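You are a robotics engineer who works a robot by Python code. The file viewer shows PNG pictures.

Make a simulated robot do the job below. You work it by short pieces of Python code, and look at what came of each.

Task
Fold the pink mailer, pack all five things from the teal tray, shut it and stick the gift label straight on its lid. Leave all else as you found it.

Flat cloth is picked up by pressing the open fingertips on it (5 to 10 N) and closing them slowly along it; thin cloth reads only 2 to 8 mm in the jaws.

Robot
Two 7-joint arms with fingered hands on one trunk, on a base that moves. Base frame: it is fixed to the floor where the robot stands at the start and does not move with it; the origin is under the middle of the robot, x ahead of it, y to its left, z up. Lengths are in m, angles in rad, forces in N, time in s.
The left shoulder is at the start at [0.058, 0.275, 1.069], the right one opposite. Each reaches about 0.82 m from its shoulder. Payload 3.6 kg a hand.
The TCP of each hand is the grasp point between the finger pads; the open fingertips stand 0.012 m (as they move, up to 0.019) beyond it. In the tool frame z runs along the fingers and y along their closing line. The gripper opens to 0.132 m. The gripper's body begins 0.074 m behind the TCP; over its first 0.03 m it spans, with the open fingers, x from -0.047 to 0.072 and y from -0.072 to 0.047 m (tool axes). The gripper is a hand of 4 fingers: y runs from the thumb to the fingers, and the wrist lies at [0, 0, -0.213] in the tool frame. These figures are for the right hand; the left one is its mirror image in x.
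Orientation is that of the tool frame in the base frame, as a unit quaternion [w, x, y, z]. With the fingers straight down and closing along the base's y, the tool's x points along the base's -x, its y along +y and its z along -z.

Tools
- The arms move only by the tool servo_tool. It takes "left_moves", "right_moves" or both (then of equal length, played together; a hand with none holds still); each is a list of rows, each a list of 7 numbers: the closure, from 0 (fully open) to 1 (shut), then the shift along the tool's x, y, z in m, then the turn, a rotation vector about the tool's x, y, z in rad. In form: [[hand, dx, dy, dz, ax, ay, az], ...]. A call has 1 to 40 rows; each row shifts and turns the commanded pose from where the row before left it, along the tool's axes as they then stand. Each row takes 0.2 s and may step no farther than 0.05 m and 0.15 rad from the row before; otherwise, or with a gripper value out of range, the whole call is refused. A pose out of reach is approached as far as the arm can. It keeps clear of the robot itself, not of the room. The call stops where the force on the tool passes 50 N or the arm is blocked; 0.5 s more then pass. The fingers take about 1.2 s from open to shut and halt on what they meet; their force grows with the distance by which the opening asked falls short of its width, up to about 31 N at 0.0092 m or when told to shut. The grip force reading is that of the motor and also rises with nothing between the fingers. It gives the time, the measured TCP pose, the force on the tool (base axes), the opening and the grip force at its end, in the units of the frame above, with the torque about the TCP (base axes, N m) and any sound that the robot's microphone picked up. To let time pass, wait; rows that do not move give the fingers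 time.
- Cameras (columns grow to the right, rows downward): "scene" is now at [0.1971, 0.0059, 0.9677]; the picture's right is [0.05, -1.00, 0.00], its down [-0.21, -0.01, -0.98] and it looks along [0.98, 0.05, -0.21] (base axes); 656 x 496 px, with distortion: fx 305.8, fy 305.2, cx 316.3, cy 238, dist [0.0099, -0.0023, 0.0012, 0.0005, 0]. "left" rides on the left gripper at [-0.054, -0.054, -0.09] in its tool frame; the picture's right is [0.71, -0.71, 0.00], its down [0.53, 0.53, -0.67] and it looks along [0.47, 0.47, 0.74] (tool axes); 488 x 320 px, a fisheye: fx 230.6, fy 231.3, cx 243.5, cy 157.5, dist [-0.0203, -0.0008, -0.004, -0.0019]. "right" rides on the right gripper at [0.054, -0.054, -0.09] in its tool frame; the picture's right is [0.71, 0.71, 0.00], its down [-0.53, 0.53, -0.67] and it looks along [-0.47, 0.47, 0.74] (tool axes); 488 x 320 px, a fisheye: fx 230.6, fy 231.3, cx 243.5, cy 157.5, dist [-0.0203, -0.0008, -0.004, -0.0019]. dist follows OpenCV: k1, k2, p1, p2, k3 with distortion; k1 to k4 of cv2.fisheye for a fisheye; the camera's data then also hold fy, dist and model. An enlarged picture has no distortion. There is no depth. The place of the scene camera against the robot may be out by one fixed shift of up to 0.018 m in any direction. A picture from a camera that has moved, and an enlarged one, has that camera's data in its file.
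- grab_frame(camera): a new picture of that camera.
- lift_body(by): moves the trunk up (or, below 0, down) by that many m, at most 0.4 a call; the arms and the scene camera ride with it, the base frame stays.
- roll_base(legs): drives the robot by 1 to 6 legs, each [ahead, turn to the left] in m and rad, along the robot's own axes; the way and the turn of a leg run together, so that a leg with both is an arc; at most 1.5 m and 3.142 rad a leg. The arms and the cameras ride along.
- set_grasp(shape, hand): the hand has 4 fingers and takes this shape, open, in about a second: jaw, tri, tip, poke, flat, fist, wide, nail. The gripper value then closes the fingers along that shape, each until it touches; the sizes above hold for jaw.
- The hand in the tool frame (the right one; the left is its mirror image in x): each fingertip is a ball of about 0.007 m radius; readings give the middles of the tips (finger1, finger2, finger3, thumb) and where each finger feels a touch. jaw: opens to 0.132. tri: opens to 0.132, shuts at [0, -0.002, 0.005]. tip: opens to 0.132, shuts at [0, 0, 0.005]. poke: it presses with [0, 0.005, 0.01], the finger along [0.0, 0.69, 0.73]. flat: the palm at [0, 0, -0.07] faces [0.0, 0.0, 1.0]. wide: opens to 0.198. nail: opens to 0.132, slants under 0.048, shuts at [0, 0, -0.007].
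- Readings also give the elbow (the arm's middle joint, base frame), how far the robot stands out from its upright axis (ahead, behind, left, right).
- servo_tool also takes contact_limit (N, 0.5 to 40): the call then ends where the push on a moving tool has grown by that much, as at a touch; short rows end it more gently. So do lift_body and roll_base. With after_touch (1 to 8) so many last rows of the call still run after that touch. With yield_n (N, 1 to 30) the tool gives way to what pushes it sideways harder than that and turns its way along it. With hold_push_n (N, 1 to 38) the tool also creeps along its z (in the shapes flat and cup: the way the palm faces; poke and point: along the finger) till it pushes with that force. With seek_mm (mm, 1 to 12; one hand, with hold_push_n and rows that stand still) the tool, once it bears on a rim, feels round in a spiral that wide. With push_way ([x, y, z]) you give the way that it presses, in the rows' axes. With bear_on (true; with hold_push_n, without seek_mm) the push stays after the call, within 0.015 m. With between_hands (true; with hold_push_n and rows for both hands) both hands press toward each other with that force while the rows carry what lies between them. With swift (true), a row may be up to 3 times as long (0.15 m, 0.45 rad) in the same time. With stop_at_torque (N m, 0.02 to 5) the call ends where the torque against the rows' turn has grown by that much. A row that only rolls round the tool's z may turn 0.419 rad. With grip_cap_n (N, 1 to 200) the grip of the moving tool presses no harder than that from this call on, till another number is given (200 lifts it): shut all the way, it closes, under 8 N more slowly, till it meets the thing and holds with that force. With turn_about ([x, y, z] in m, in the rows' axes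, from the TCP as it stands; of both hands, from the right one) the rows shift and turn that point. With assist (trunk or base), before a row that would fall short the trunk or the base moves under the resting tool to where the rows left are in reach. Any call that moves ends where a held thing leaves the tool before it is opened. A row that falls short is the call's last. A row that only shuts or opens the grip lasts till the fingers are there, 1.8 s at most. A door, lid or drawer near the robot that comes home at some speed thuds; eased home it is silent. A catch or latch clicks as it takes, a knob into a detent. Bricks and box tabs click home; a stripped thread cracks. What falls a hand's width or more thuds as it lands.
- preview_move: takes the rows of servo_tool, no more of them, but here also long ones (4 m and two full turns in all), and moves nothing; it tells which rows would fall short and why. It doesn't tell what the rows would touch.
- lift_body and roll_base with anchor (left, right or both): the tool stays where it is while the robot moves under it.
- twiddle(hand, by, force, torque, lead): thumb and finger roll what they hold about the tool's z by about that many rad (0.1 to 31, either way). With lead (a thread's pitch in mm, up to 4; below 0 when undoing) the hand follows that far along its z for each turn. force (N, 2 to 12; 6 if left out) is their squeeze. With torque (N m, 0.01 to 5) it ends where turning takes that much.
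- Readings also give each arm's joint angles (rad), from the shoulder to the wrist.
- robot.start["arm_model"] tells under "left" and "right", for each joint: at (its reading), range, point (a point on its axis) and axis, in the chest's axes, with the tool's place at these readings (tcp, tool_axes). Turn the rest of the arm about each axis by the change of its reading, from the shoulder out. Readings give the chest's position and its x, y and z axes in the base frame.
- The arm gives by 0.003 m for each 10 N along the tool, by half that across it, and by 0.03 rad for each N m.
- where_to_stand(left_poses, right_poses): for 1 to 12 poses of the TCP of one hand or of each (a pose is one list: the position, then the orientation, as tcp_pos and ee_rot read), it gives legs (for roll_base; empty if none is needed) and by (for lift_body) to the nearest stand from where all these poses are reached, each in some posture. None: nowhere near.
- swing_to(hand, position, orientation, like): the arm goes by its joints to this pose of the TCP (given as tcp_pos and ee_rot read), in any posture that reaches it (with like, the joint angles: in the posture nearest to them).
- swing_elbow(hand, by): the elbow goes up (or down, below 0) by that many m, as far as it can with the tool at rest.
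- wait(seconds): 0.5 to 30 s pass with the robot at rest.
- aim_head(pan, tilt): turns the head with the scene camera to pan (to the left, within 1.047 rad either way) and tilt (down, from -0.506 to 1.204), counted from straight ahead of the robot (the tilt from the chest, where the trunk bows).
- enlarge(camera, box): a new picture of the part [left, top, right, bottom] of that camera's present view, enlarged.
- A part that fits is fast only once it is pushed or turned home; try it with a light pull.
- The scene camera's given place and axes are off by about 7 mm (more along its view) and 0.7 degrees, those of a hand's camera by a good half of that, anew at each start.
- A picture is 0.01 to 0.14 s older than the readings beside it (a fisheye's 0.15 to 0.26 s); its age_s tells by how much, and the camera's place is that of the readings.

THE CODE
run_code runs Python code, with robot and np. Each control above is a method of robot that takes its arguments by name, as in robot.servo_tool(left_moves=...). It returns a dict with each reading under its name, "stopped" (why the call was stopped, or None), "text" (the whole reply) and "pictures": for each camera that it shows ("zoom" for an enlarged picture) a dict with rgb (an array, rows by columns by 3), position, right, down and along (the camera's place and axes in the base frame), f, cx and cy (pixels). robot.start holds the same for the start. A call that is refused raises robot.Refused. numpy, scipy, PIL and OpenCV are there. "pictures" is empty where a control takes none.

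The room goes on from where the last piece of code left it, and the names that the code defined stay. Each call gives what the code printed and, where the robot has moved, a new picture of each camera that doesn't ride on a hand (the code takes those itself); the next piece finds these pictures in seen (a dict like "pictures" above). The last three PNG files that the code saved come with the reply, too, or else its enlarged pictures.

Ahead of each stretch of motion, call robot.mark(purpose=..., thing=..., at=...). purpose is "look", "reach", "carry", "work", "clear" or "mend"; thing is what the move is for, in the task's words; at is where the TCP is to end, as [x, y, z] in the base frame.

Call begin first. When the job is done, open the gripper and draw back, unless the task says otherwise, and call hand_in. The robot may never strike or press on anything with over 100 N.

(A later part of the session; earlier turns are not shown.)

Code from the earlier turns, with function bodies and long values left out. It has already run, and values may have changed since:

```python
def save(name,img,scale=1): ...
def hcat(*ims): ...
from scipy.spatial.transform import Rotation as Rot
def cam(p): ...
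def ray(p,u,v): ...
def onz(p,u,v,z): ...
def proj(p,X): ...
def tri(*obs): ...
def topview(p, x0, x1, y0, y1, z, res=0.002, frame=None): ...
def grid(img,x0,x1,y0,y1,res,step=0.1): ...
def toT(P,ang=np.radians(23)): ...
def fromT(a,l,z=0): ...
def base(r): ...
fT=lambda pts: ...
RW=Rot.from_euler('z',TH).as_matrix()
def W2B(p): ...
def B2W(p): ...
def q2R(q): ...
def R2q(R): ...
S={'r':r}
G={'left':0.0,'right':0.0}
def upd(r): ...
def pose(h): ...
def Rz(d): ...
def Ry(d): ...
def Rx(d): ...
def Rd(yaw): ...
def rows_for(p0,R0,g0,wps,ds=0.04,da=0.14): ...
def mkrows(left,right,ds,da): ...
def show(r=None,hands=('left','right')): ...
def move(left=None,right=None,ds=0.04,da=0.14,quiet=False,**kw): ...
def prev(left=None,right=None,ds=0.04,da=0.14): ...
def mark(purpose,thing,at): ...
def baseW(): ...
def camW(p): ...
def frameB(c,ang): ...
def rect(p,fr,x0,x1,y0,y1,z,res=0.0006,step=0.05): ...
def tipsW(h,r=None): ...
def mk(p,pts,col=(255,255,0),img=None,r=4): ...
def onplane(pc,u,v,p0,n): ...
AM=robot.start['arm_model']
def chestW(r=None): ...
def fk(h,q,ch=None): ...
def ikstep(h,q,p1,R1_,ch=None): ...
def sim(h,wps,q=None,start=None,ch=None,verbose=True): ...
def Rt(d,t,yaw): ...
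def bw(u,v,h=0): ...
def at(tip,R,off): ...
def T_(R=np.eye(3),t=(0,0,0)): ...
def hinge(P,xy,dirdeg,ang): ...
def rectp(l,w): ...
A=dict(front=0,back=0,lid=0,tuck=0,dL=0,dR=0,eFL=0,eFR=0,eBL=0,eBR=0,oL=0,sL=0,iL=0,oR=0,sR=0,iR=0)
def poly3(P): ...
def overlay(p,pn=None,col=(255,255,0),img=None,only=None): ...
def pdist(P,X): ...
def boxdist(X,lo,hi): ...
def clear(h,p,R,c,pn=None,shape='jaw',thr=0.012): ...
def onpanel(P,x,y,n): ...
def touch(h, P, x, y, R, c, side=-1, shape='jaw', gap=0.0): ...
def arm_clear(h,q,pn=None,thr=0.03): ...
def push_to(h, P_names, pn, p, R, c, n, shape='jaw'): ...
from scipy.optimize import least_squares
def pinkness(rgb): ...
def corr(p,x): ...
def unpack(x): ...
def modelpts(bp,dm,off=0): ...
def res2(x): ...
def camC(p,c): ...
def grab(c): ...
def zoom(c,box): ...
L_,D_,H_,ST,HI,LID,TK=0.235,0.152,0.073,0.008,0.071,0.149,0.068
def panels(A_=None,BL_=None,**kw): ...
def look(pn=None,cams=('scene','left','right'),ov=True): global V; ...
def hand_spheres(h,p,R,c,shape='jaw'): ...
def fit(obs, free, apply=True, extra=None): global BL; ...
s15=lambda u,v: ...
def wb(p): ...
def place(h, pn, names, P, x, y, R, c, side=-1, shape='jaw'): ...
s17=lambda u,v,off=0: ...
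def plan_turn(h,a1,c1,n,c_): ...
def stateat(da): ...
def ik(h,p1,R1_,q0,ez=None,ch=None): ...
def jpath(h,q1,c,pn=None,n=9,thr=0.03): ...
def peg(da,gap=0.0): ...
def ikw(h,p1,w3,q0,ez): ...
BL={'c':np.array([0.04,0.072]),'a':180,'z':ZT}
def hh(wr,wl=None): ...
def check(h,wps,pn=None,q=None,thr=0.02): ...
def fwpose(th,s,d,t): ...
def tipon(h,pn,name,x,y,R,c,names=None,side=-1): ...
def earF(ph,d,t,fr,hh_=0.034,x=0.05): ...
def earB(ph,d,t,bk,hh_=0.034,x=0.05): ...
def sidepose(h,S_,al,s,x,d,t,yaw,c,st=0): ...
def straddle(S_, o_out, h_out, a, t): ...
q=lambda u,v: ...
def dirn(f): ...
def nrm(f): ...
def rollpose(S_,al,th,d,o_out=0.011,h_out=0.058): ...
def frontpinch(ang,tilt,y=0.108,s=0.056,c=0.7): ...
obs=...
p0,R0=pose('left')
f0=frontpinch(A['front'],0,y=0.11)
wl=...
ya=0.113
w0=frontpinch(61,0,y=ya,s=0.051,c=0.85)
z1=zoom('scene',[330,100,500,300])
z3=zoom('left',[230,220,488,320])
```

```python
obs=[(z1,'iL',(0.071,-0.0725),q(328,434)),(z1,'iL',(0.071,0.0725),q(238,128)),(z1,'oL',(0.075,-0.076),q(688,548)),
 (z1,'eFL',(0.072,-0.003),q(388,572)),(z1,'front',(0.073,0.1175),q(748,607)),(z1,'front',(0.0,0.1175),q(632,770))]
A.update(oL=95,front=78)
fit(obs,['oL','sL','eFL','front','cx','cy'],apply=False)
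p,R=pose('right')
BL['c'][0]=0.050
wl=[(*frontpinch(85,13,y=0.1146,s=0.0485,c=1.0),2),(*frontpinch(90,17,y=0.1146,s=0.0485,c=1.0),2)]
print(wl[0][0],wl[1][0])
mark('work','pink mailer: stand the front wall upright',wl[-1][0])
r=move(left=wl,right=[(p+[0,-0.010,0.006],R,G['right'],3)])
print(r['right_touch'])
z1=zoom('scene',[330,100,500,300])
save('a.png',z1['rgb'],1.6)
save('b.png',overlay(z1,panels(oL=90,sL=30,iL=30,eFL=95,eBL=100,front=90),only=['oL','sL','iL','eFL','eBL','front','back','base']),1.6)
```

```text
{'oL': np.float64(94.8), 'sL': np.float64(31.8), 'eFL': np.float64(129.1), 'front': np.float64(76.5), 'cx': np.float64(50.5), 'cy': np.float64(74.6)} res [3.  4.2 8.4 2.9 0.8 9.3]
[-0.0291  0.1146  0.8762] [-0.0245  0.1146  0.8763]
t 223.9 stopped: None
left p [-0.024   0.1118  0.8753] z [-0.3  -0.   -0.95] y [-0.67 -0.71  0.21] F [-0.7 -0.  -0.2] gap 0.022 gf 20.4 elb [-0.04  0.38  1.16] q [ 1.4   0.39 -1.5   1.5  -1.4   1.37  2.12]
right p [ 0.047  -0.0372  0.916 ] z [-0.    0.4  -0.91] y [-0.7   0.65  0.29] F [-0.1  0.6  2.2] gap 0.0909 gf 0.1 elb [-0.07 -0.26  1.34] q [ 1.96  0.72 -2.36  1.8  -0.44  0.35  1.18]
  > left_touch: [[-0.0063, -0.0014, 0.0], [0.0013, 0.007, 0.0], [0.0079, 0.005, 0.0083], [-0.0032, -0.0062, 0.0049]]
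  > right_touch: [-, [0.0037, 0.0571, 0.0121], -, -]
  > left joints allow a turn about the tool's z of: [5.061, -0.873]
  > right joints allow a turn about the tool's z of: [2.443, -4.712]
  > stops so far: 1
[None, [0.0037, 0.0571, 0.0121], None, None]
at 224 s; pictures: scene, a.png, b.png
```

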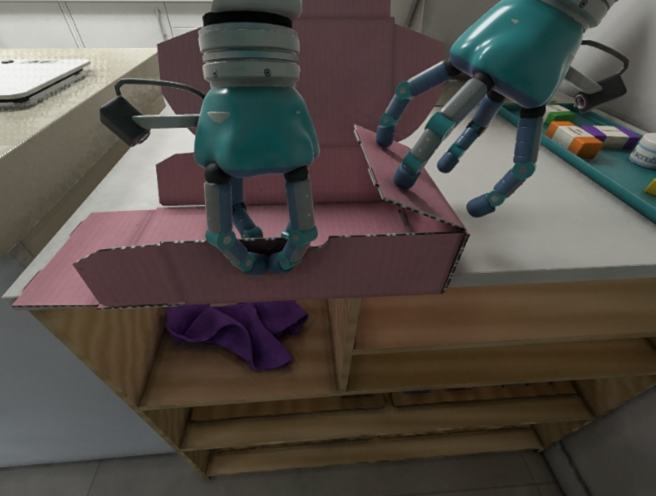

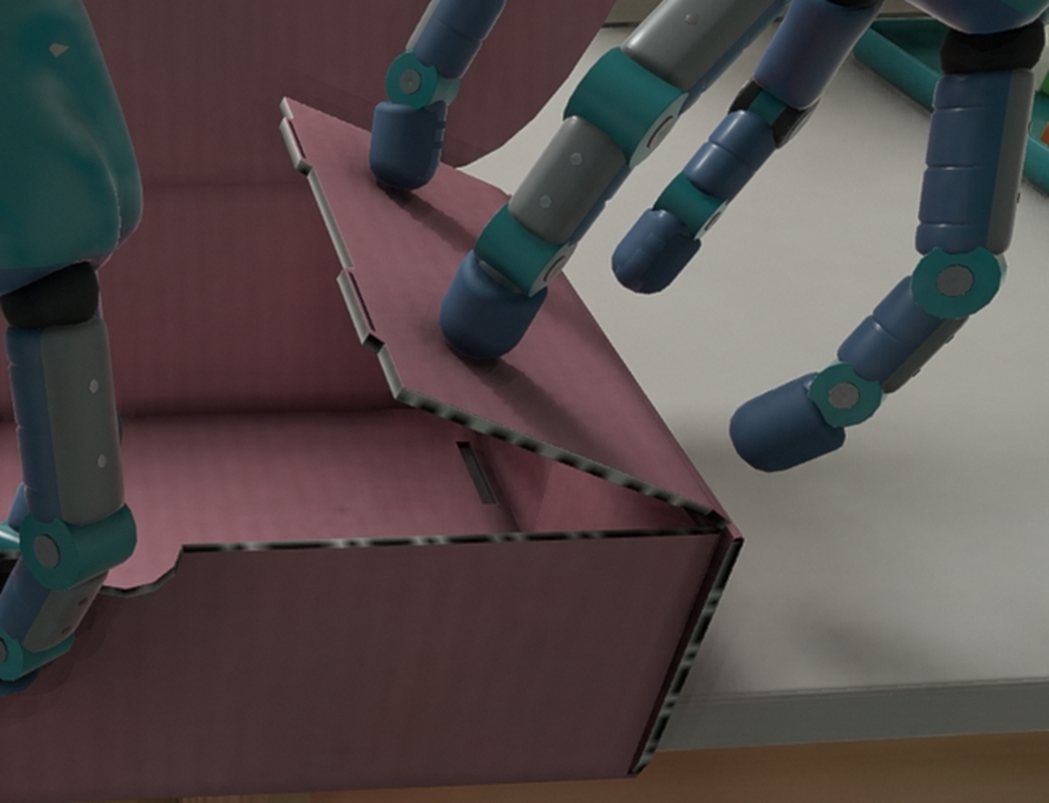

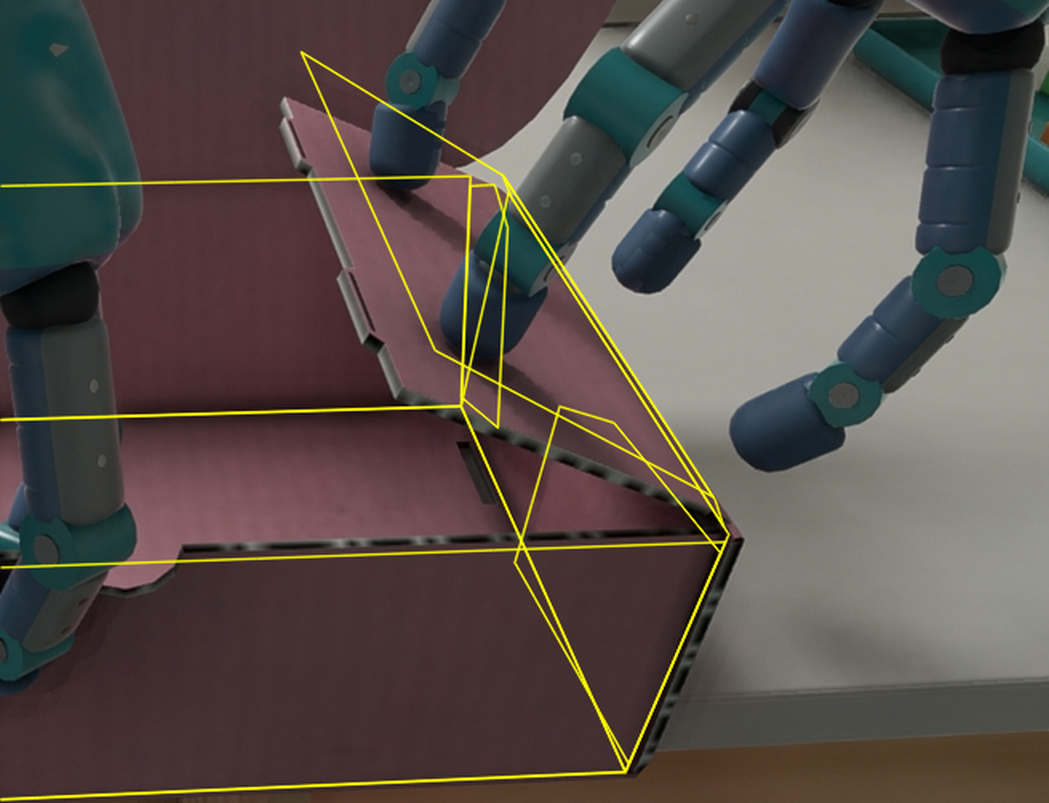

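```python
A.update(front=91,eFL=92,eBL=100,oL=89,sL=35,iL=35,back=61)
st3=[(89,82,0.053),(89,95,0.053),(89,108,0.053)]
w3=[rollpose('L',*s,o_out=0.012,h_out=0.06) for s in st3]
print([hh(w) for w in w3])
mark('work','pink mailer: roll the right inner wall over',w3[-1][0])
r=move(right=[(*w,2) for w in w3])
print([wb(t).round(3) for t in tipsW('right')])
z1=zoom('scene',[330,100,500,300])
save('a.png',z1['rgb'],1.6)
V['right']=grab('right');V['left']=grab('left')
save('b.png',hcat(V['left']['rgb'],V['right']['rgb']),1.7)
```

```text
th 82 a 0.038 t 29   inner tips [-0.055  0.098] c 0.28
th 95 a 0.037 t 20   inner tips [-0.058  0.085] c 0.31
th 108 a 0.036 t 10   inner tips [-0.058  0.072] c 0.34
['Rf2/Lbody 61', 'Rf2/Lbody 55', 'Rf2/Lbody 50']
t 225.6 stopped: None
right p [ 0.0505 -0.0212  0.9097] z [ 0.01  0.22 -0.98] y [-0.71  0.69  0.15] F [-4.5 -3.2 33.6] gap 0.0844 gf 0.0 elb [-0.07 -0.18  1.36] q [ 2.08  0.47 -2.48  1.73 -0.41  0.38  1.33]
  > left_touch: [[-0.0063, -0.002, -0.0002], [0.0017, 0.0062, -0.0001], [0.0074, 0.0044, 0.0076], [-0.0024, -0.0059, 0.0048]]
  > right_touch: [-, [0.0039, 0.0545, 0.0109], [-0.0467, -0.0044, 0.0112], -]
  > right joints allow a turn about the tool's z of: [1.745, -4.887]
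  > stops so far: 1
[array([0.034, 0.126, 0.074]), array([0.036, 0.058, 0.091]), array([-0.033,  0.061,  0.091]), array([-0.036,  0.127,  0.073])]
at 226 s; pictures: scene, a.png, b.png
```

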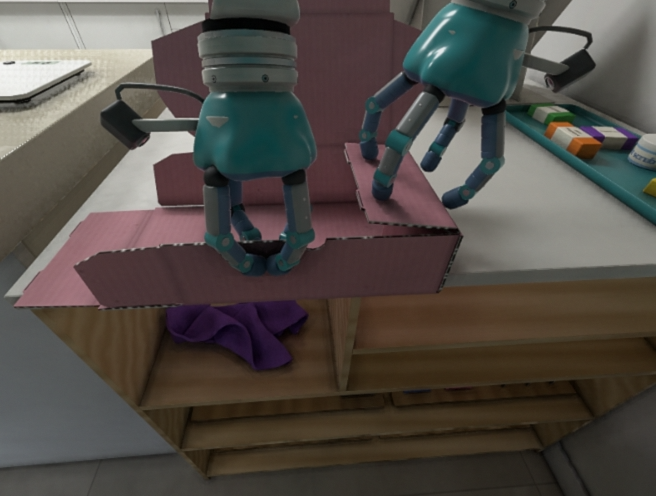

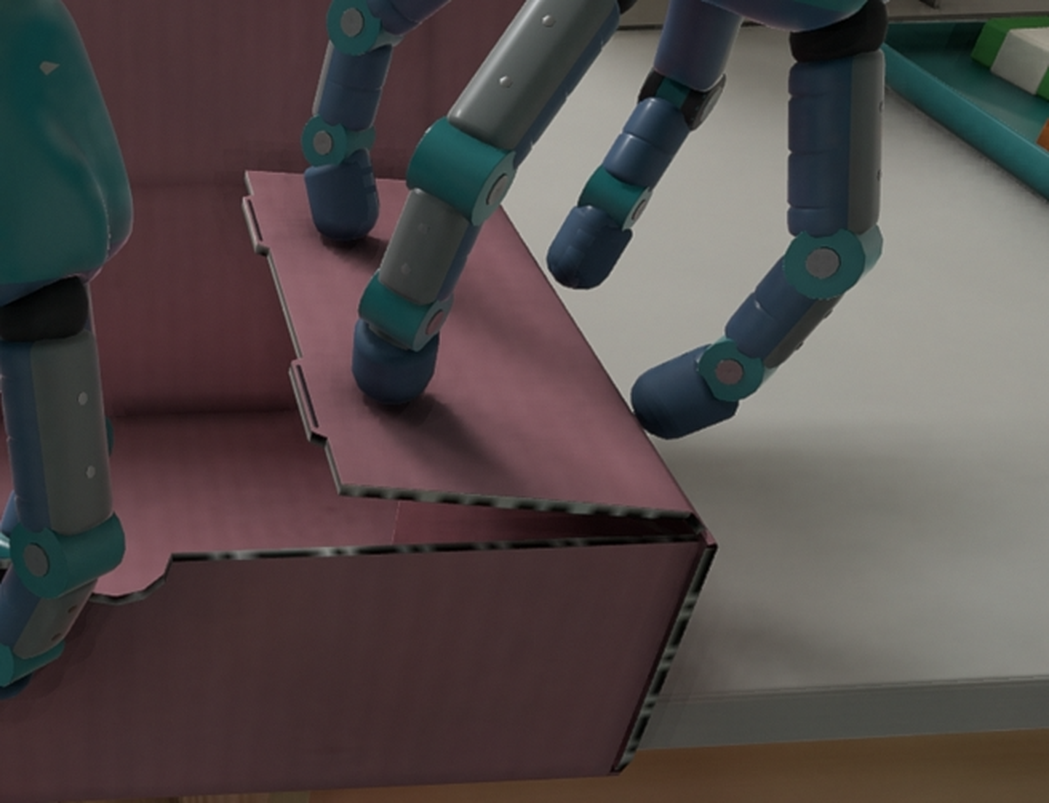

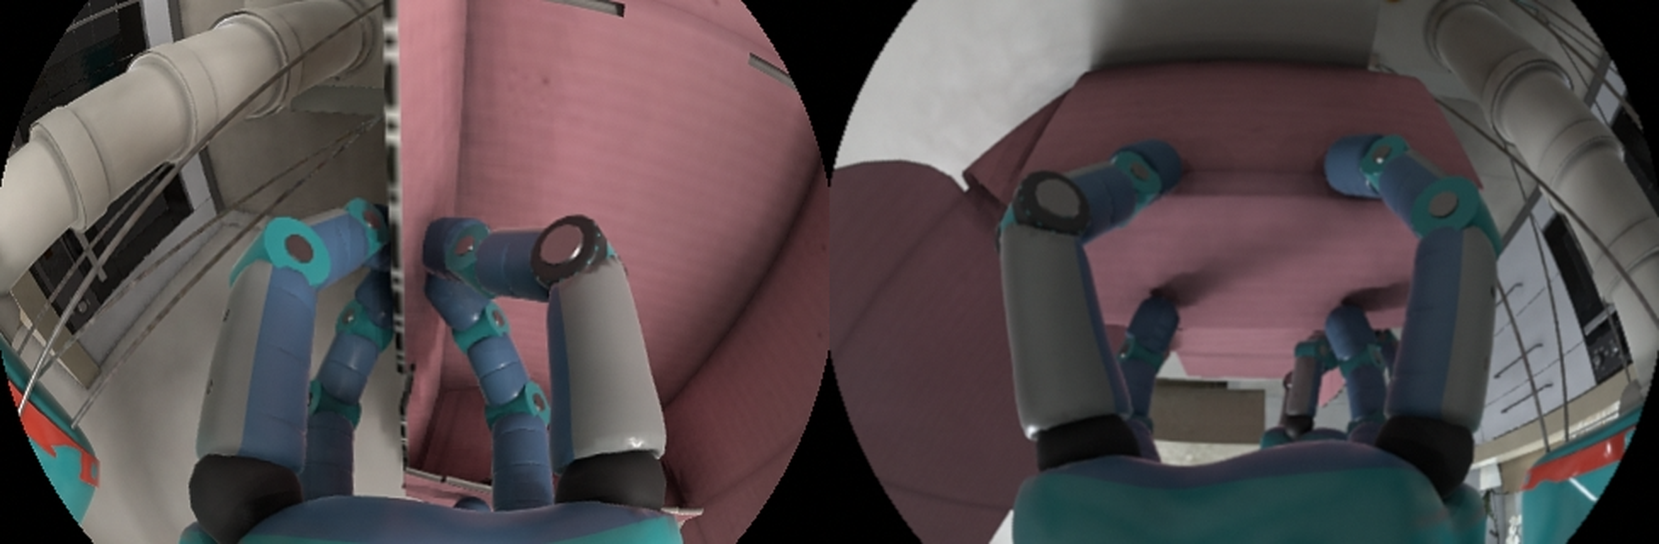

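```python
print('left F',(np.array(r['left_ft_force'])@RW).round(1),(np.array(r['left_torque'])@RW).round(2))
p,R=pose('right')
print(w3[-1][0],p)
mark('mend','pink mailer: take over the front wall with the right hand',p+[-0.058,-0.008,0.008])
r=move(right=[(p+[0,-0.004,0.021],R,G['right'],2),(p+[-0.058,-0.010,0.022],R,G['right'],3)])
print([wb(t).round(3) for t in tipsW('right')])
z1=zoom('scene',[330,100,500,300])
save('a.png',z1['rgb'],1.6)
save('b.png',overlay(z1,panels(oL=89,sL=37,iL=37,eFL=95,eBL=100,front=90),only=['oL','sL','iL','eFL','eBL','front','back','base']),1.6)
```

```text
left F [ 1.4  4.  -6.1] [-0.   -0.26  0.09]
[ 0.05   -0.0224  0.8941] [ 0.0505 -0.0212  0.9097]
t 227.1 stopped: None
right p [-0.0092 -0.0307  0.9187] z [ 0.    0.18 -0.98] y [-0.71  0.7   0.12] F [0.  0.1 1.5] gap 0.0874 gf 0.1 elb [-0.09 -0.16  1.39] q [ 2.22  0.44 -2.55  2.   -0.39  0.21  1.41]
  > left_touch: [[-0.0056, -0.0024, 0.0002], [0.0017, 0.0056, 0.0001], [0.0079, 0.0039, 0.009], [-0.0036, -0.0056, 0.0032]]
  > right_touch: [-, -, [-0.0545, 0.0042, 0.013], -]
  > right joints allow a turn about the tool's z of: [1.571, -5.236]
  > stops so far: 1
[array([0.095, 0.138, 0.085]), array([0.094, 0.068, 0.096]), array([0.023, 0.067, 0.097]), array([0.023, 0.138, 0.084])]
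at 227 s; pictures: scene, a.png, b.png
```

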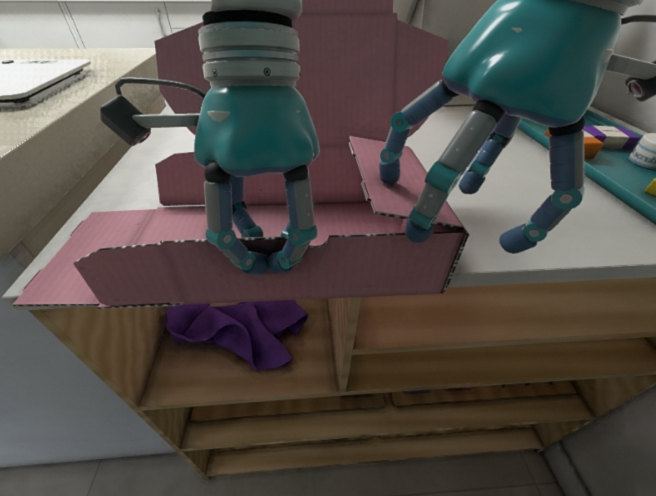

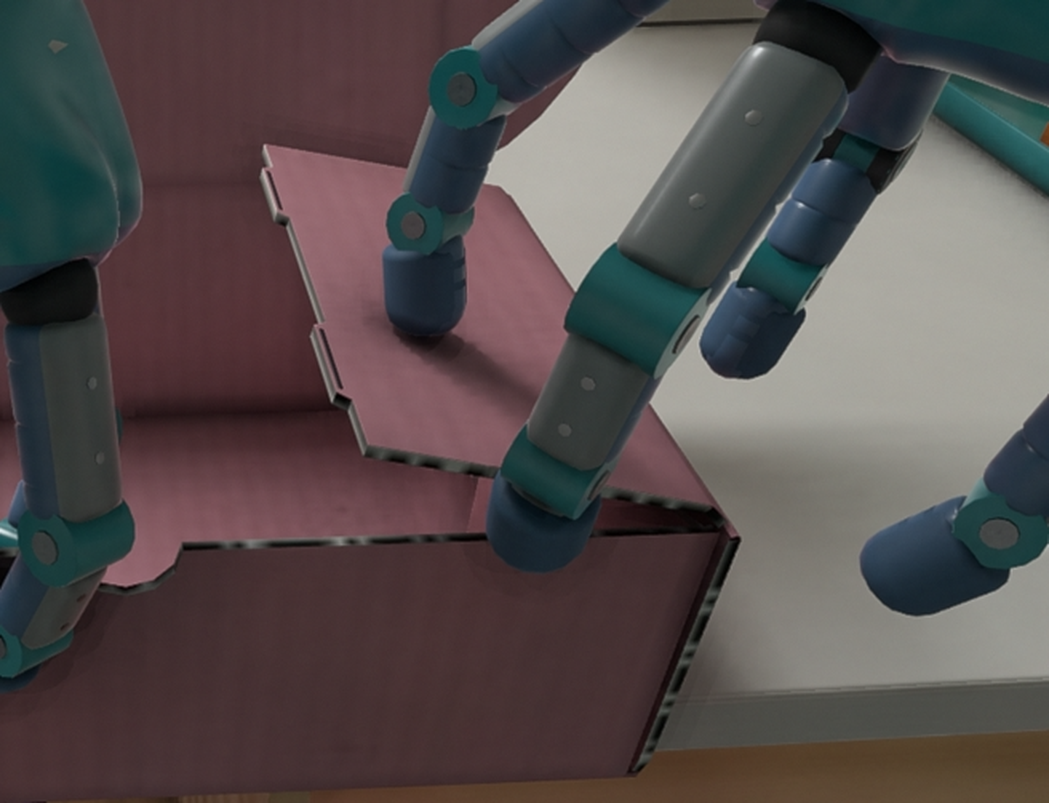

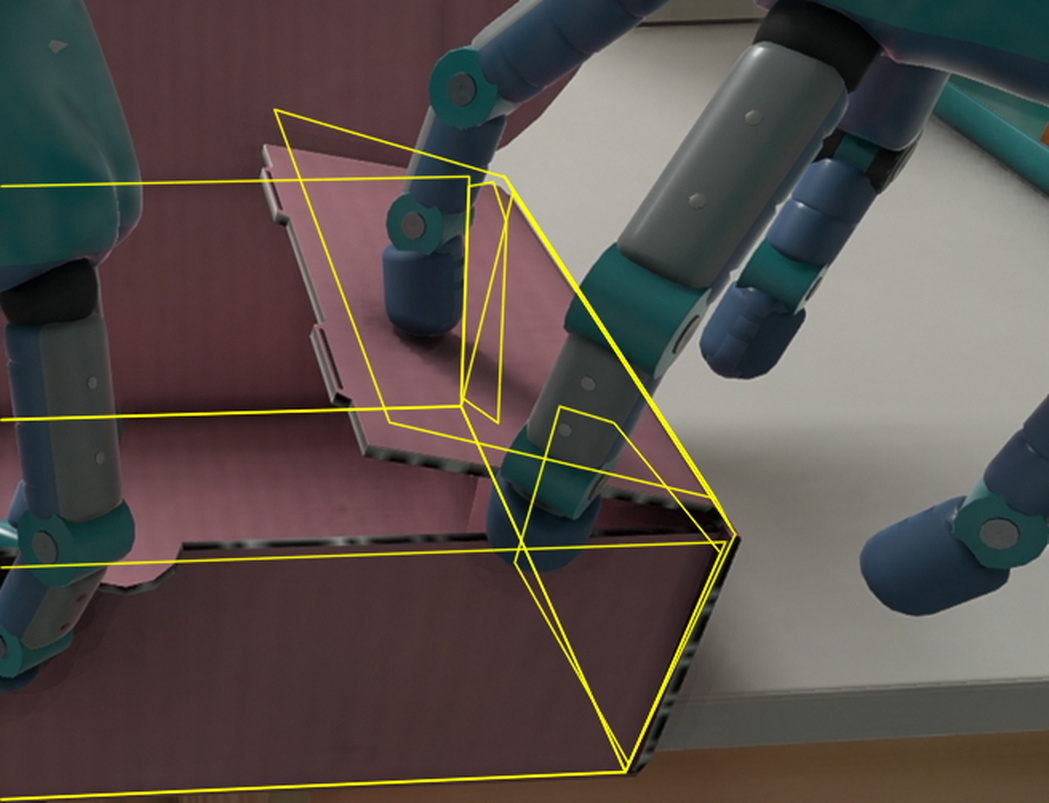

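```python
def s2pose(o_ib,h_ib,t,tau,a,uf=0.0845,ub=None,verbose=True):
    # right side; inner-back tip at (o_ib,h_ib); inner-front tip at u=uf
    tr_=np.radians(t); e1=np.array([0,np.cos(tr_),np.sin(tr_)])
    R=Rot.from_rotvec(-np.radians(tau)*e1).as_matrix()@Rt(90,t,45)
    rho=a*np.sqrt(2); T=np.array([[rho,0,0.005],[0,rho,0.005],[-rho,0,0.005],[0,-rho,0.005]])@R.T   # of, if, ib, ob
    pib=bw(0,L_/2+o_ib,h_ib); p=pib-T[2]
    if ub is None: p[0]+=bw(uf,0,0)[0]-(p+T[1])[0]
    else: p[0]+=bw(ub,0,0)[0]-(p+T[2])[0]
    if verbose: print('  of,if,ib,ob',[tuple((wb(p+x)-[0,L_/2,0]).round(3)) for x in T].__repr__().replace('np.float64',''))
    return (p,R,min(1.0,(0.073-rho)/0.066))
A.update(oL=89,sL=40,iL=40,eFL=104,eBL=102,front=91)
a0=0.0355
ws=[s2pose(-0.045,0.096,12,12,a0,uf=0.094),s2pose(-0.036,0.093,14,25,a0,uf=0.090),s2pose(-0.034,0.089,14,25,a0,uf=0.085)]
check('right',ws,thr=0.008)
prev(right=ws)
print(S['r']['right_joint angles'], [ (j['range']) for j in robot.start['arm_model']['right']['joints']] if 'joints' in robot.start['arm_model']['right'] else robot.start['arm_model']['right'].keys())
```

```text
of,if,ib,ob [((0.094), (0.021), (0.067)), ((0.094), (-0.048), (0.082)), ((0.025), (-0.045), (0.096)), ((0.025), (0.024), (0.081))]
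  of,if,ib,ob [((0.09), (0.026), (0.047)), ((0.09), (-0.043), (0.064)), ((0.026), (-0.036), (0.093)), ((0.026), (0.033), (0.076))]
  of,if,ib,ob [((0.085), (0.028), (0.043)), ((0.085), (-0.041), (0.06)), ((0.021), (-0.034), (0.089)), ((0.021), (0.035), (0.072))]
right elbow [-0.07 -0.23  1.36] wrist [-0.05 -0.08  1.11] min elbow y -0.23 err 0.000 [ 2.04  0.64 -2.34  2.16 -2.11  0.42  2.97]
      [-0.01  -0.034  0.909] ['iL-/f3tip -3'] [] Rf3/Lbody 61
right elbow [-0.07 -0.32  1.25] wrist [-0.1  -0.09  1.08] min elbow y -0.32 err 0.000 [ 1.6   0.85 -1.96  2.3  -2.5   0.95  3.  ]
      [-0.01  -0.041  0.897] ['front-/f2tip 6', 'iL-/f3tip -4'] [] Rf3/Lbody 70
right elbow [-0.07 -0.32  1.25] wrist [-0.09 -0.09  1.08] min elbow y -0.32 err 0.000 [ 1.59  0.85 -1.97  2.28 -2.51  0.94  2.99]
      [-0.005 -0.043  0.893] ['front-/f2tip 1', 'iL-/f3tip -8'] [] Rf3/Lbody 73
5 rows: every row is in reach
right fingertips at the last pose, as now bent (base frame): [[1.212, 0.443, 0.865], [1.238, 0.38, 0.882], [1.176, 0.36, 0.912], [1.149, 0.425, 0.894]]
[2.224, 0.435, -2.55, 1.998, -0.389, 0.209, 1.407] dict_keys(['at', 'range', 'point', 'axis', 'slides', 'tcp', 'tool_axes'])
at 227 s; pictures: scene
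```

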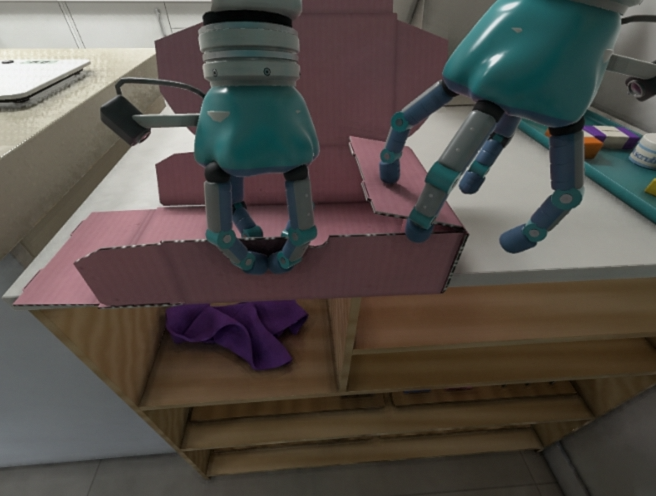

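```python
def iky(h,p1,R1_,q0,ey):
    lo,hi=np.array(AM[h]['range']).T
    def f(q):
        p,R,pts,ax=fk(h,q)
        return np.r_[(p-p1)*10,3*Rot.from_matrix(R1_@R.T).as_rotvec(),(pts[3][1]-ey)*2,(q-q0)*0.002]
    so=least_squares(f,np.clip(q0,lo+0.03,hi-0.03),bounds=(lo+0.02,hi-0.02)); return so.x,np.linalg.norm(so.fun[:6])/10
q0=np.array(S['r']['right_joint angles'])
for ey in(-0.05,-0.10,-0.16,-0.25,-0.32):
    print('ey',ey); qq=q0
    for nm,w in [('now',pose('right'))]+[('s2 tau%d'%tau,s2pose(-0.04,0.092,t,tau,a0,uf=0.088,verbose=False)) for t,tau in((12,6),(12,12),(14,18),(14,25))]:
        qq,e=iky('right',w[0],w[1],qq,ey); print('   ',nm,qq.round(2),'%.3f'%e,fk('right',qq)[2][3].round(2))
```

```text
ey -0.05
    now [ 2.22  0.41 -2.55  1.99 -0.39  0.21  1.43] 0.006 [-0.09 -0.15  1.39]
    s2 tau6 [ 2.19  0.44 -2.55  2.05 -1.42  0.1   2.42] 0.008 [-0.08 -0.16  1.39]
    s2 tau12 [ 2.2   0.43 -2.55  2.07 -1.97  0.13  2.98] 0.019 [-0.09 -0.16  1.39]
    s2 tau18 [ 1.95  0.68 -2.26  2.15 -2.2   0.54  2.98] 0.020 [-0.07 -0.25  1.34]
    s2 tau25 [ 1.66  0.78 -1.99  2.24 -2.42  0.92  2.98] 0.015 [-0.06 -0.3   1.26]
ey -0.1
    now [ 2.22  0.42 -2.55  1.99 -0.4   0.21  1.42] 0.003 [-0.09 -0.15  1.39]
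    s2 tau6 [ 2.18  0.46 -2.55  2.05 -1.43  0.1   2.41] 0.005 [-0.08 -0.17  1.39]
    s2 tau12 [ 2.15  0.5  -2.48  2.09 -2.03  0.22  2.98] 0.013 [-0.08 -0.18  1.38]
    s2 tau18 [ 1.91  0.71 -2.22  2.17 -2.23  0.58  2.98] 0.015 [-0.07 -0.26  1.33]
    s2 tau25 [ 1.64  0.8  -1.98  2.25 -2.43  0.93  2.98] 0.012 [-0.06 -0.3   1.26]
ey -0.16
    now [ 2.21  0.44 -2.55  1.99 -0.41  0.21  1.43] 0.000 [-0.09 -0.16  1.39]
    s2 tau6 [ 2.18  0.48 -2.55  2.06 -1.44  0.1   2.4 ] 0.001 [-0.08 -0.17  1.38]
    s2 tau12 [ 2.09  0.57 -2.43  2.11 -2.08  0.31  2.98] 0.006 [-0.08 -0.21  1.37]
    s2 tau18 [ 1.87  0.74 -2.19  2.18 -2.26  0.62  2.98] 0.009 [-0.07 -0.27  1.32]
    s2 tau25 [ 1.62  0.81 -1.96  2.26 -2.45  0.94  2.98] 0.009 [-0.07 -0.31  1.26]
ey -0.25
    now [ 1.98  0.7  -2.22  2.   -1.3   0.52  2.14] 0.000 [-0.07 -0.25  1.35]
    s2 tau6 [ 1.99  0.7  -2.29  2.07 -1.64  0.41  2.44] 0.000 [-0.07 -0.25  1.35]
    s2 tau12 [ 1.98  0.69 -2.29  2.14 -2.06  0.47  2.86] 0.000 [-0.07 -0.25  1.34]
    s2 tau18 [ 1.82  0.78 -2.15  2.21 -2.3   0.67  2.98] 0.003 [-0.07 -0.29  1.31]
    s2 tau25 [ 1.6   0.83 -1.95  2.27 -2.47  0.96  2.98] 0.004 [-0.07 -0.32  1.25]
ey -0.32
    now [ 1.61  0.86 -1.76  2.01 -1.57  0.92  2.22] 0.000 [-0.07 -0.32  1.26]
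    s2 tau6 [ 1.68  0.87 -1.9   2.08 -1.75  0.77  2.37] 0.000 [-0.07 -0.32  1.28]
    s2 tau12 [ 1.66  0.87 -1.92  2.15 -1.99  0.8   2.59] 0.000 [-0.07 -0.32  1.27]
    s2 tau18 [ 1.66  0.86 -1.96  2.22 -2.26  0.81  2.82] 0.000 [-0.07 -0.32  1.27]
    s2 tau25 [ 1.58  0.84 -1.94  2.28 -2.49  0.96  2.98] 0.000 [-0.07 -0.32  1.25]
at 227 s; pictures: none, as the robot has not moved
```

```python
mark('mend','pink mailer: take over the front wall with the right hand',ws[2][0])
r=upd(robot.swing_elbow(hand='right',by=-0.17)); show(r,('right',))
check('right',ws,thr=0.008)
pr=prev(right=ws)
```

```text
t 229.4 stopped: None
right p [-0.0088 -0.0307  0.9186] z [ 0.01  0.18 -0.98] y [-0.71  0.7   0.12] F [-0.3 -0.9  1.7] gap 0.0879 gf 0.2 elb [-0.07 -0.34  1.22] q [ 1.45  0.87 -1.57  2.02 -1.65  1.08  2.22]
  > left_touch: [[-0.0058, -0.0018, 0.0001], [0.0017, 0.0068, 0.0003], [0.0063, 0.0041, 0.0084], [-0.0032, -0.0062, 0.0055]]
  > right_touch: [-, -, [-0.051, 0.0043, 0.0127], -]
  > stops so far: 1
right elbow [-0.08 -0.35  1.21] wrist [-0.05 -0.08  1.11] min elbow y -0.35 err 0.000 [ 1.42  0.9  -1.62  2.17 -2.01  1.04  2.48]
      [-0.01  -0.034  0.909] ['iL-/f3tip -3'] [] Rf3/Lbody 62
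right elbow [-0.09 -0.36  1.19] wrist [-0.1  -0.09  1.08] min elbow y -0.36 err 0.000 [ 1.32  0.91 -1.65  2.3  -2.45  1.12  2.74]
      [-0.01  -0.041  0.897] ['front-/f2tip 6', 'iL-/f3tip -4'] [] Rf3/Lbody 71
right elbow [-0.09 -0.36  1.19] wrist [-0.09 -0.09  1.08] min elbow y -0.36 err 0.000 [ 1.31  0.92 -1.66  2.28 -2.45  1.1   2.73]
      [-0.005 -0.043  0.893] ['front-/f2tip 1', 'iL-/f3tip -8'] [] Rf3/Lbody 73
5 rows: every row is in reach
right fingertips at the last pose, as now bent (base frame): [[1.212, 0.443, 0.866], [1.239, 0.38, 0.882], [1.177, 0.362, 0.91], [1.15, 0.424, 0.894]]
at 229 s; pictures: scene
```

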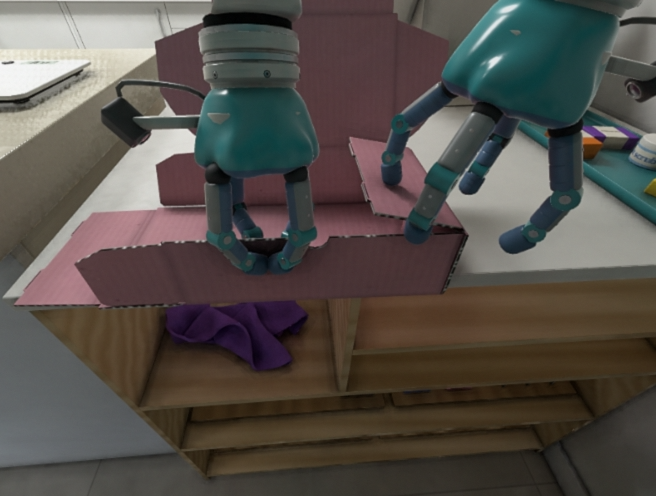

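```python
ws=[s2pose(-0.045,0.096,12,12,a0,uf=0.094),s2pose(-0.036,0.093,14,25,a0,uf=0.090),s2pose(-0.032,0.084,14,25,a0,uf=0.0845)]
mark('mend','pink mailer: take over the front wall with the right hand',ws[2][0])
r=move(right=[(w[0],w[1],G['right'],2) for w in ws])
print([(wb(t)-[0,L_/2,0]).round(3) for t in tipsW('right')]); show(r,('left',))
look(panels(),ov=False)
```

```text
of,if,ib,ob [((0.094), (0.021), (0.067)), ((0.094), (-0.048), (0.082)), ((0.025), (-0.045), (0.096)), ((0.025), (0.024), (0.081))]
  of,if,ib,ob [((0.09), (0.026), (0.047)), ((0.09), (-0.043), (0.064)), ((0.026), (-0.036), (0.093)), ((0.026), (0.033), (0.076))]
  of,if,ib,ob [((0.084), (0.03), (0.038)), ((0.084), (-0.039), (0.055)), ((0.02), (-0.032), (0.084)), ((0.02), (0.037), (0.067))]
t 231.1 stopped: None
right p [-0.0056 -0.0434  0.8914] z [ 0.43  0.24 -0.87] y [-0.65  0.76 -0.11] F [-3.9  0.3  9. ] gap 0.0888 gf 0.0 elb [-0.1  -0.37  1.18] q [ 1.27  0.93 -1.62  2.29 -2.48  1.11  2.71]
  > left_touch: [[-0.0065, -0.0023, 0.0006], [0.0025, 0.0066, -0.0003], [0.0079, 0.0038, 0.0079], [-0.0026, -0.0061, 0.0048]]
  > right_touch: [-, -, [-0.0576, 0.0042, 0.0113], -]
  > right joints allow a turn about the tool's z of: [1.396, -6.283]
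  > stops so far: 1
[array([0.085, 0.029, 0.041]), array([ 0.086, -0.04 ,  0.059]), array([ 0.019, -0.035,  0.09 ]), array([0.021, 0.035, 0.07 ])]
t 231.1 stopped: None
left p [-0.0242  0.112   0.8753] z [-0.29  0.   -0.96] y [-0.68 -0.71  0.21] F [ 1.4  0.4 -2.6] gap 0.0215 gf 19.8 elb [-0.04  0.38  1.16] q [ 1.41  0.39 -1.52  1.49 -1.4   1.36  2.11]
  > left_touch: [[-0.0065, -0.0023, 0.0006], [0.0025, 0.0066, -0.0003], [0.0079, 0.0038, 0.0079], [-0.0026, -0.0061, 0.0048]]
  > right_touch: [-, -, [-0.0576, 0.0042, 0.0113], -]
  > right joints allow a turn about the tool's z of: [1.396, -6.283]
  > stops so far: 1
at 231 s; pictures: scene, a.png, b.png
```

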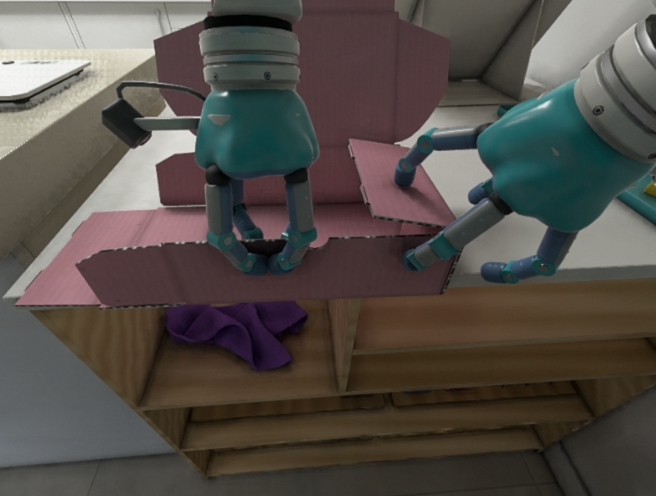

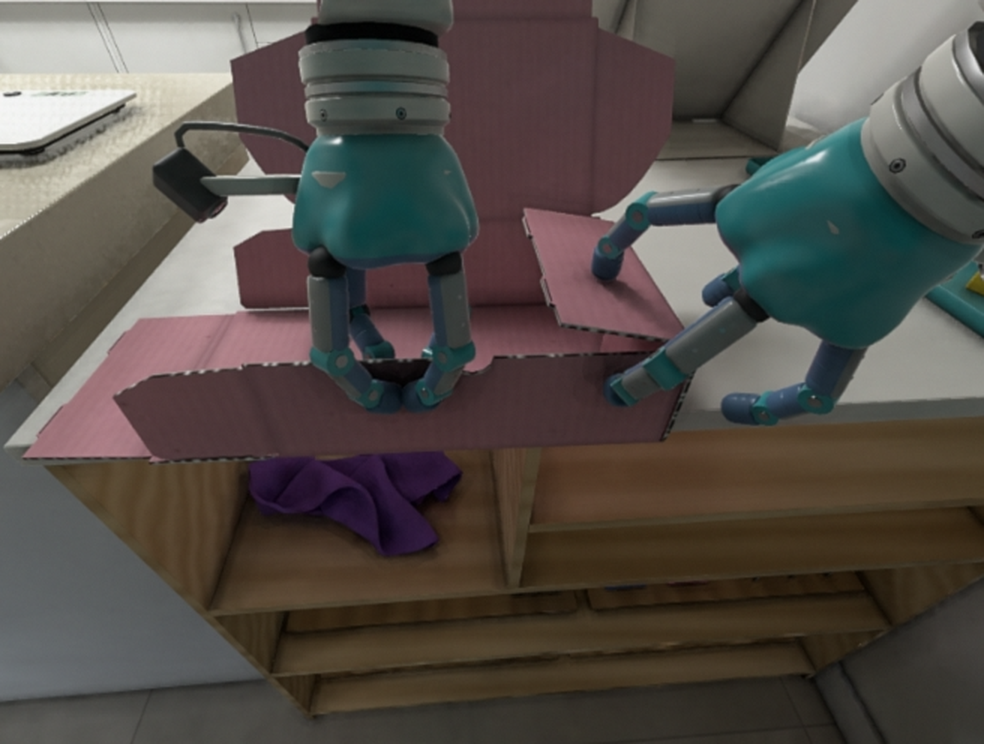

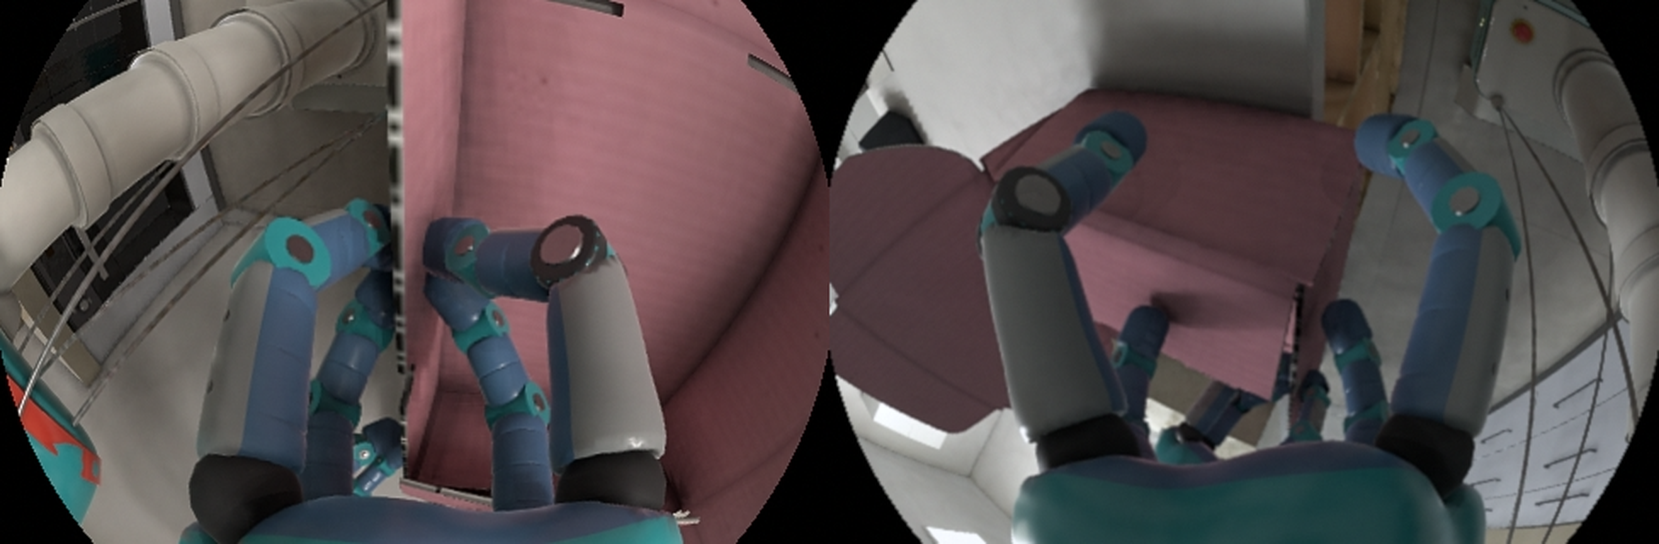

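```python
def earpinch(ph,bk,tl,tf,yaw,c,x=0.052,s=0.048,off=0.0):
    pn=panels(back=bk,eBR=ph); P=pn['eBR']; pt=onpanel(P,x,-s,off)
    R=Rot.from_rotvec([0,-np.radians(tf),0]).as_matrix()@Rt(-90,tl,yaw)
    return (pt-0.005*R[:,2],R,c),pn
seq=[(0,61,28,0,45,0.7),(25,61,24,0,68,0.78),(50,61,15,2,92,0.78),(72,61,6,4,115,0.78),(92,61,0,5,135,0.78),(92,75,0,12,135,1),(92,90,0,20,135,1)]
e0=earpinch(*seq[0])[0]
print(e0[0],e0[1][:,2])
p0,R0=pose('left')
app=[(p0+[0.0,0,0.004],R0,0.72,3),(p0+[0.012,0.004,0.045],R0,0.7),(np.array([0.06,0.215,0.935]),Rt(-90,14,95),0.62),(e0[0]+[0.008,0.028,0.036],e0[1],0.62),(e0[0],e0[1],0.7)]
qq=check('left',app)
pv=app[-1][:2]
for s in seq[1:]:
    w,pn=earpinch(*s); qq=sim('left',[w],q=qq,start=pv); pv=w[:2]
    print('    ',w[0].round(3),clear('left',w[0],w[1],min(w[2],0.92),pn,thr=0.025),arm_clear('left',qq,pn))
pr=prev(left=app+[earpinch(*s)[0] for s in seq[1:]])
```

```text
[0.1493 0.2447 0.8694] [ 0.     -0.4695 -0.8829]
left elbow [-0.04  0.38  1.16] wrist [0.04 0.11 1.08] min elbow y 0.38 err 0.000 [ 1.41  0.39 -1.51  1.48 -1.39  1.37  2.11]
      [-0.024  0.112  0.879] ['front-/f1tip 8'] [] Rf2/Lf2 68
left elbow [-0.04  0.39  1.19] wrist [0.05 0.12 1.12] min elbow y 0.38 err 0.000 [ 1.47  0.43 -1.47  1.49 -1.33  1.43  2.09]
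      [-0.012  0.116  0.92 ] ['front-/f1tip 17'] [] Rf3/Lf3 79
left elbow [-0.07  0.52  1.2 ] wrist [0.06 0.27 1.14] min elbow y 0.41 err 0.000 [ 1.35  0.86 -1.38  1.76 -1.55  1.17  1.25]
      [0.06  0.215 0.935] [] [] Rf3/Lf3 178
left elbow [-0.08  0.52  1.15] wrist [0.16 0.37 1.09] min elbow y 0.52 err 0.000 [ 1.16  0.82 -1.21  1.26 -1.3   1.13 -0.25]
      [0.157 0.273 0.905] ['dR+/th -0'] [] Rf3tip/Lf3 267
left elbow [-0.08  0.51  1.13] wrist [0.15 0.34 1.06] min elbow y 0.51 err 0.000 [ 1.13  0.74 -1.24  1.24 -1.35  1.05 -0.22]
      [0.149 0.245 0.869] ['eBR-/th 2', 'dR+/th -6'] [] Rf3tip/Lf3 240
left elbow [-0.08  0.51  1.14] wrist [0.13 0.33 1.07] min elbow y 0.51 err 0.000 [ 1.19  0.79 -1.31  1.38 -1.4   1.05  0.33]
     [0.13  0.239 0.88 ] ['eBR-/thtip 2', 'dR+/th 1'] []
left elbow [-0.07  0.5   1.17] wrist [0.11 0.28 1.09] min elbow y 0.50 err 0.000 [ 1.29  0.77 -1.42  1.5  -1.54  1.08  0.99]
     [0.114 0.225 0.889] ['eBR-/thtip 3', 'dR+/th 13'] []
left elbow [-0.05  0.47  1.18] wrist [0.09 0.23 1.11] min elbow y 0.47 err 0.000 [ 1.38  0.68 -1.49  1.53 -1.65  1.17  1.57]
     [0.106 0.207 0.894] ['eBR-/thtip 4'] []
left elbow [-0.04  0.44  1.19] wrist [0.08 0.19 1.11] min elbow y 0.44 err 0.000 [ 1.43  0.58 -1.52  1.49 -1.69  1.26  2.01]
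     [0.103 0.189 0.895] ['eBR-/thtip 5'] []
left elbow [-0.05  0.45  1.19] wrist [0.04 0.19 1.1 ] min elbow y 0.45 err 0.000 [ 1.43  0.62 -1.57  1.67 -1.87  1.2   2.21]
     [0.087 0.189 0.888] ['eBR-/thtip -1'] []
left elbow [-0.05  0.45  1.19] wrist [-0.    0.19  1.08] min elbow y 0.45 err 0.000 [ 1.42  0.63 -1.64  1.82 -2.1   1.19  2.43]
     [0.072 0.189 0.876] ['eBR-/thtip -1'] []
36 rows: every row is in reach
left fingertips at the last pose, as now bent (base frame): [[1.222, 0.157, 0.873], [1.217, 0.168, 0.873], [1.205, 0.164, 0.878], [1.212, 0.153, 0.878]]
at 231 s; pictures: scene
```

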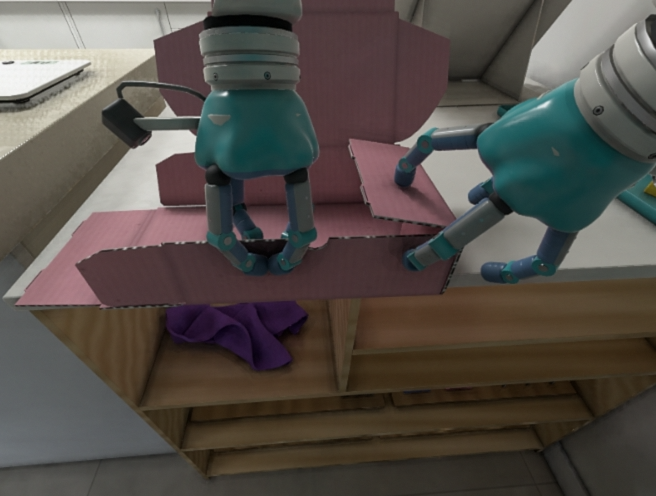

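```python
for tl in(35,42,50):
  for tf in(0,-10):
    for x,s in((0.055,0.045),(0.058,0.038)):
        w,pn=earpinch(0,61,tl,tf,45,0.7,x=x,s=s)
        qq,e=ik('left',w[0],w[1],np.array([1.13,0.74,-1.24,1.24,-1.35,1.05,-0.22]))
        print(tl,tf,x,s,clear('left',*w,pn,thr=0.02),arm_clear('left',qq,pn),qq.round(2),'%.3f'%e)
```

```text
35 0 0.055 0.045 ['eBR-/th 1', 'dR-/th 1'] [] [ 1.05  0.76 -1.17  1.22 -1.26  1.03 -0.35] 0.000
35 0 0.058 0.038 ['eBR-/th 0', 'dR-/th 7', 'oR+/f2tip 15', 'sR+/f2tip 15', 'iR+/f2tip 17', 'table/f1tip 18'] [] [ 1.04  0.77 -1.17  1.23 -1.27  1.02 -0.35] 0.000
35 -10 0.055 0.045 ['eBR-/thtip 5', 'dR-/th 8'] [] [ 1.1   0.66 -1.15  0.99 -1.17  1.23 -0.39] 0.000
35 -10 0.058 0.038 ['eBR-/th 5', 'dR-/th 13', 'oR+/f2tip 18', 'sR+/f2tip 18', 'iR+/f2tip 20', 'table/f1tip 15'] [] [ 1.08  0.67 -1.15  1.   -1.17  1.22 -0.39] 0.000
42 0 0.055 0.045 ['eBR-/thtip 1', 'dR-/th 6', 'oR+/f2tip 19'] [] [ 0.98  0.75 -1.08  1.18 -1.18  1.03 -0.47] 0.000
42 0 0.058 0.038 ['eBR-/th -1', 'dR-/th 12', 'oR+/f2tip 13', 'sR+/f2tip 13', 'iR+/f2tip 16', 'table/f1tip 16'] [] [ 0.97  0.76 -1.08  1.18 -1.18  1.02 -0.48] 0.000
42 -10 0.055 0.045 ['eBR-/thtip 4', 'dR-/th 13', 'table/f1tip 19'] [] [ 1.04  0.66 -1.08  0.96 -1.1   1.22 -0.48] 0.000
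42 -10 0.058 0.038 ['eBR-/th 4', 'dR-/th 18', 'oR+/f2tip 17', 'sR+/f2tip 17', 'iR+/f2tip 19', 'table/f1tip 13'] [] [ 1.02  0.67 -1.08  0.97 -1.1   1.21 -0.48] 0.000
50 0 0.055 0.045 ['eBR-/thtip 0', 'dR-/th 12', 'oR+/f2tip 17', 'sR+/f2tip 19', 'island/body 15'] [] [ 0.91  0.72 -0.98  1.11 -1.08  1.06 -0.62] 0.000
50 0 0.058 0.038 ['eBR-/th -1', 'dR-/th 18', 'oR+/f2tip 11', 'sR+/f2tip 12', 'iR+/f2 14', 'table/f1tip 14', 'island/body 8'] ['island/arm 46'] [ 0.89  0.73 -0.98  1.11 -1.08  1.06 -0.63] 0.000
50 -10 0.055 0.045 ['eBR-/thtip 4', 'dR-/th 18', 'table/f1tip 17', 'island/body 14'] [] [ 0.97  0.65 -0.99  0.92 -1.02  1.23 -0.58] 0.000
50 -10 0.058 0.038 ['eBR-/thtip 4', 'oR+/f2tip 15', 'sR+/f2tip 15', 'iR+/f2 18', 'table/f1tip 11', 'island/body 7'] ['island/arm 44'] [ 0.96  0.65 -1.    0.92 -1.02  1.22 -0.59] 0.000
at 231 s; pictures: none, as the robot has not moved
```

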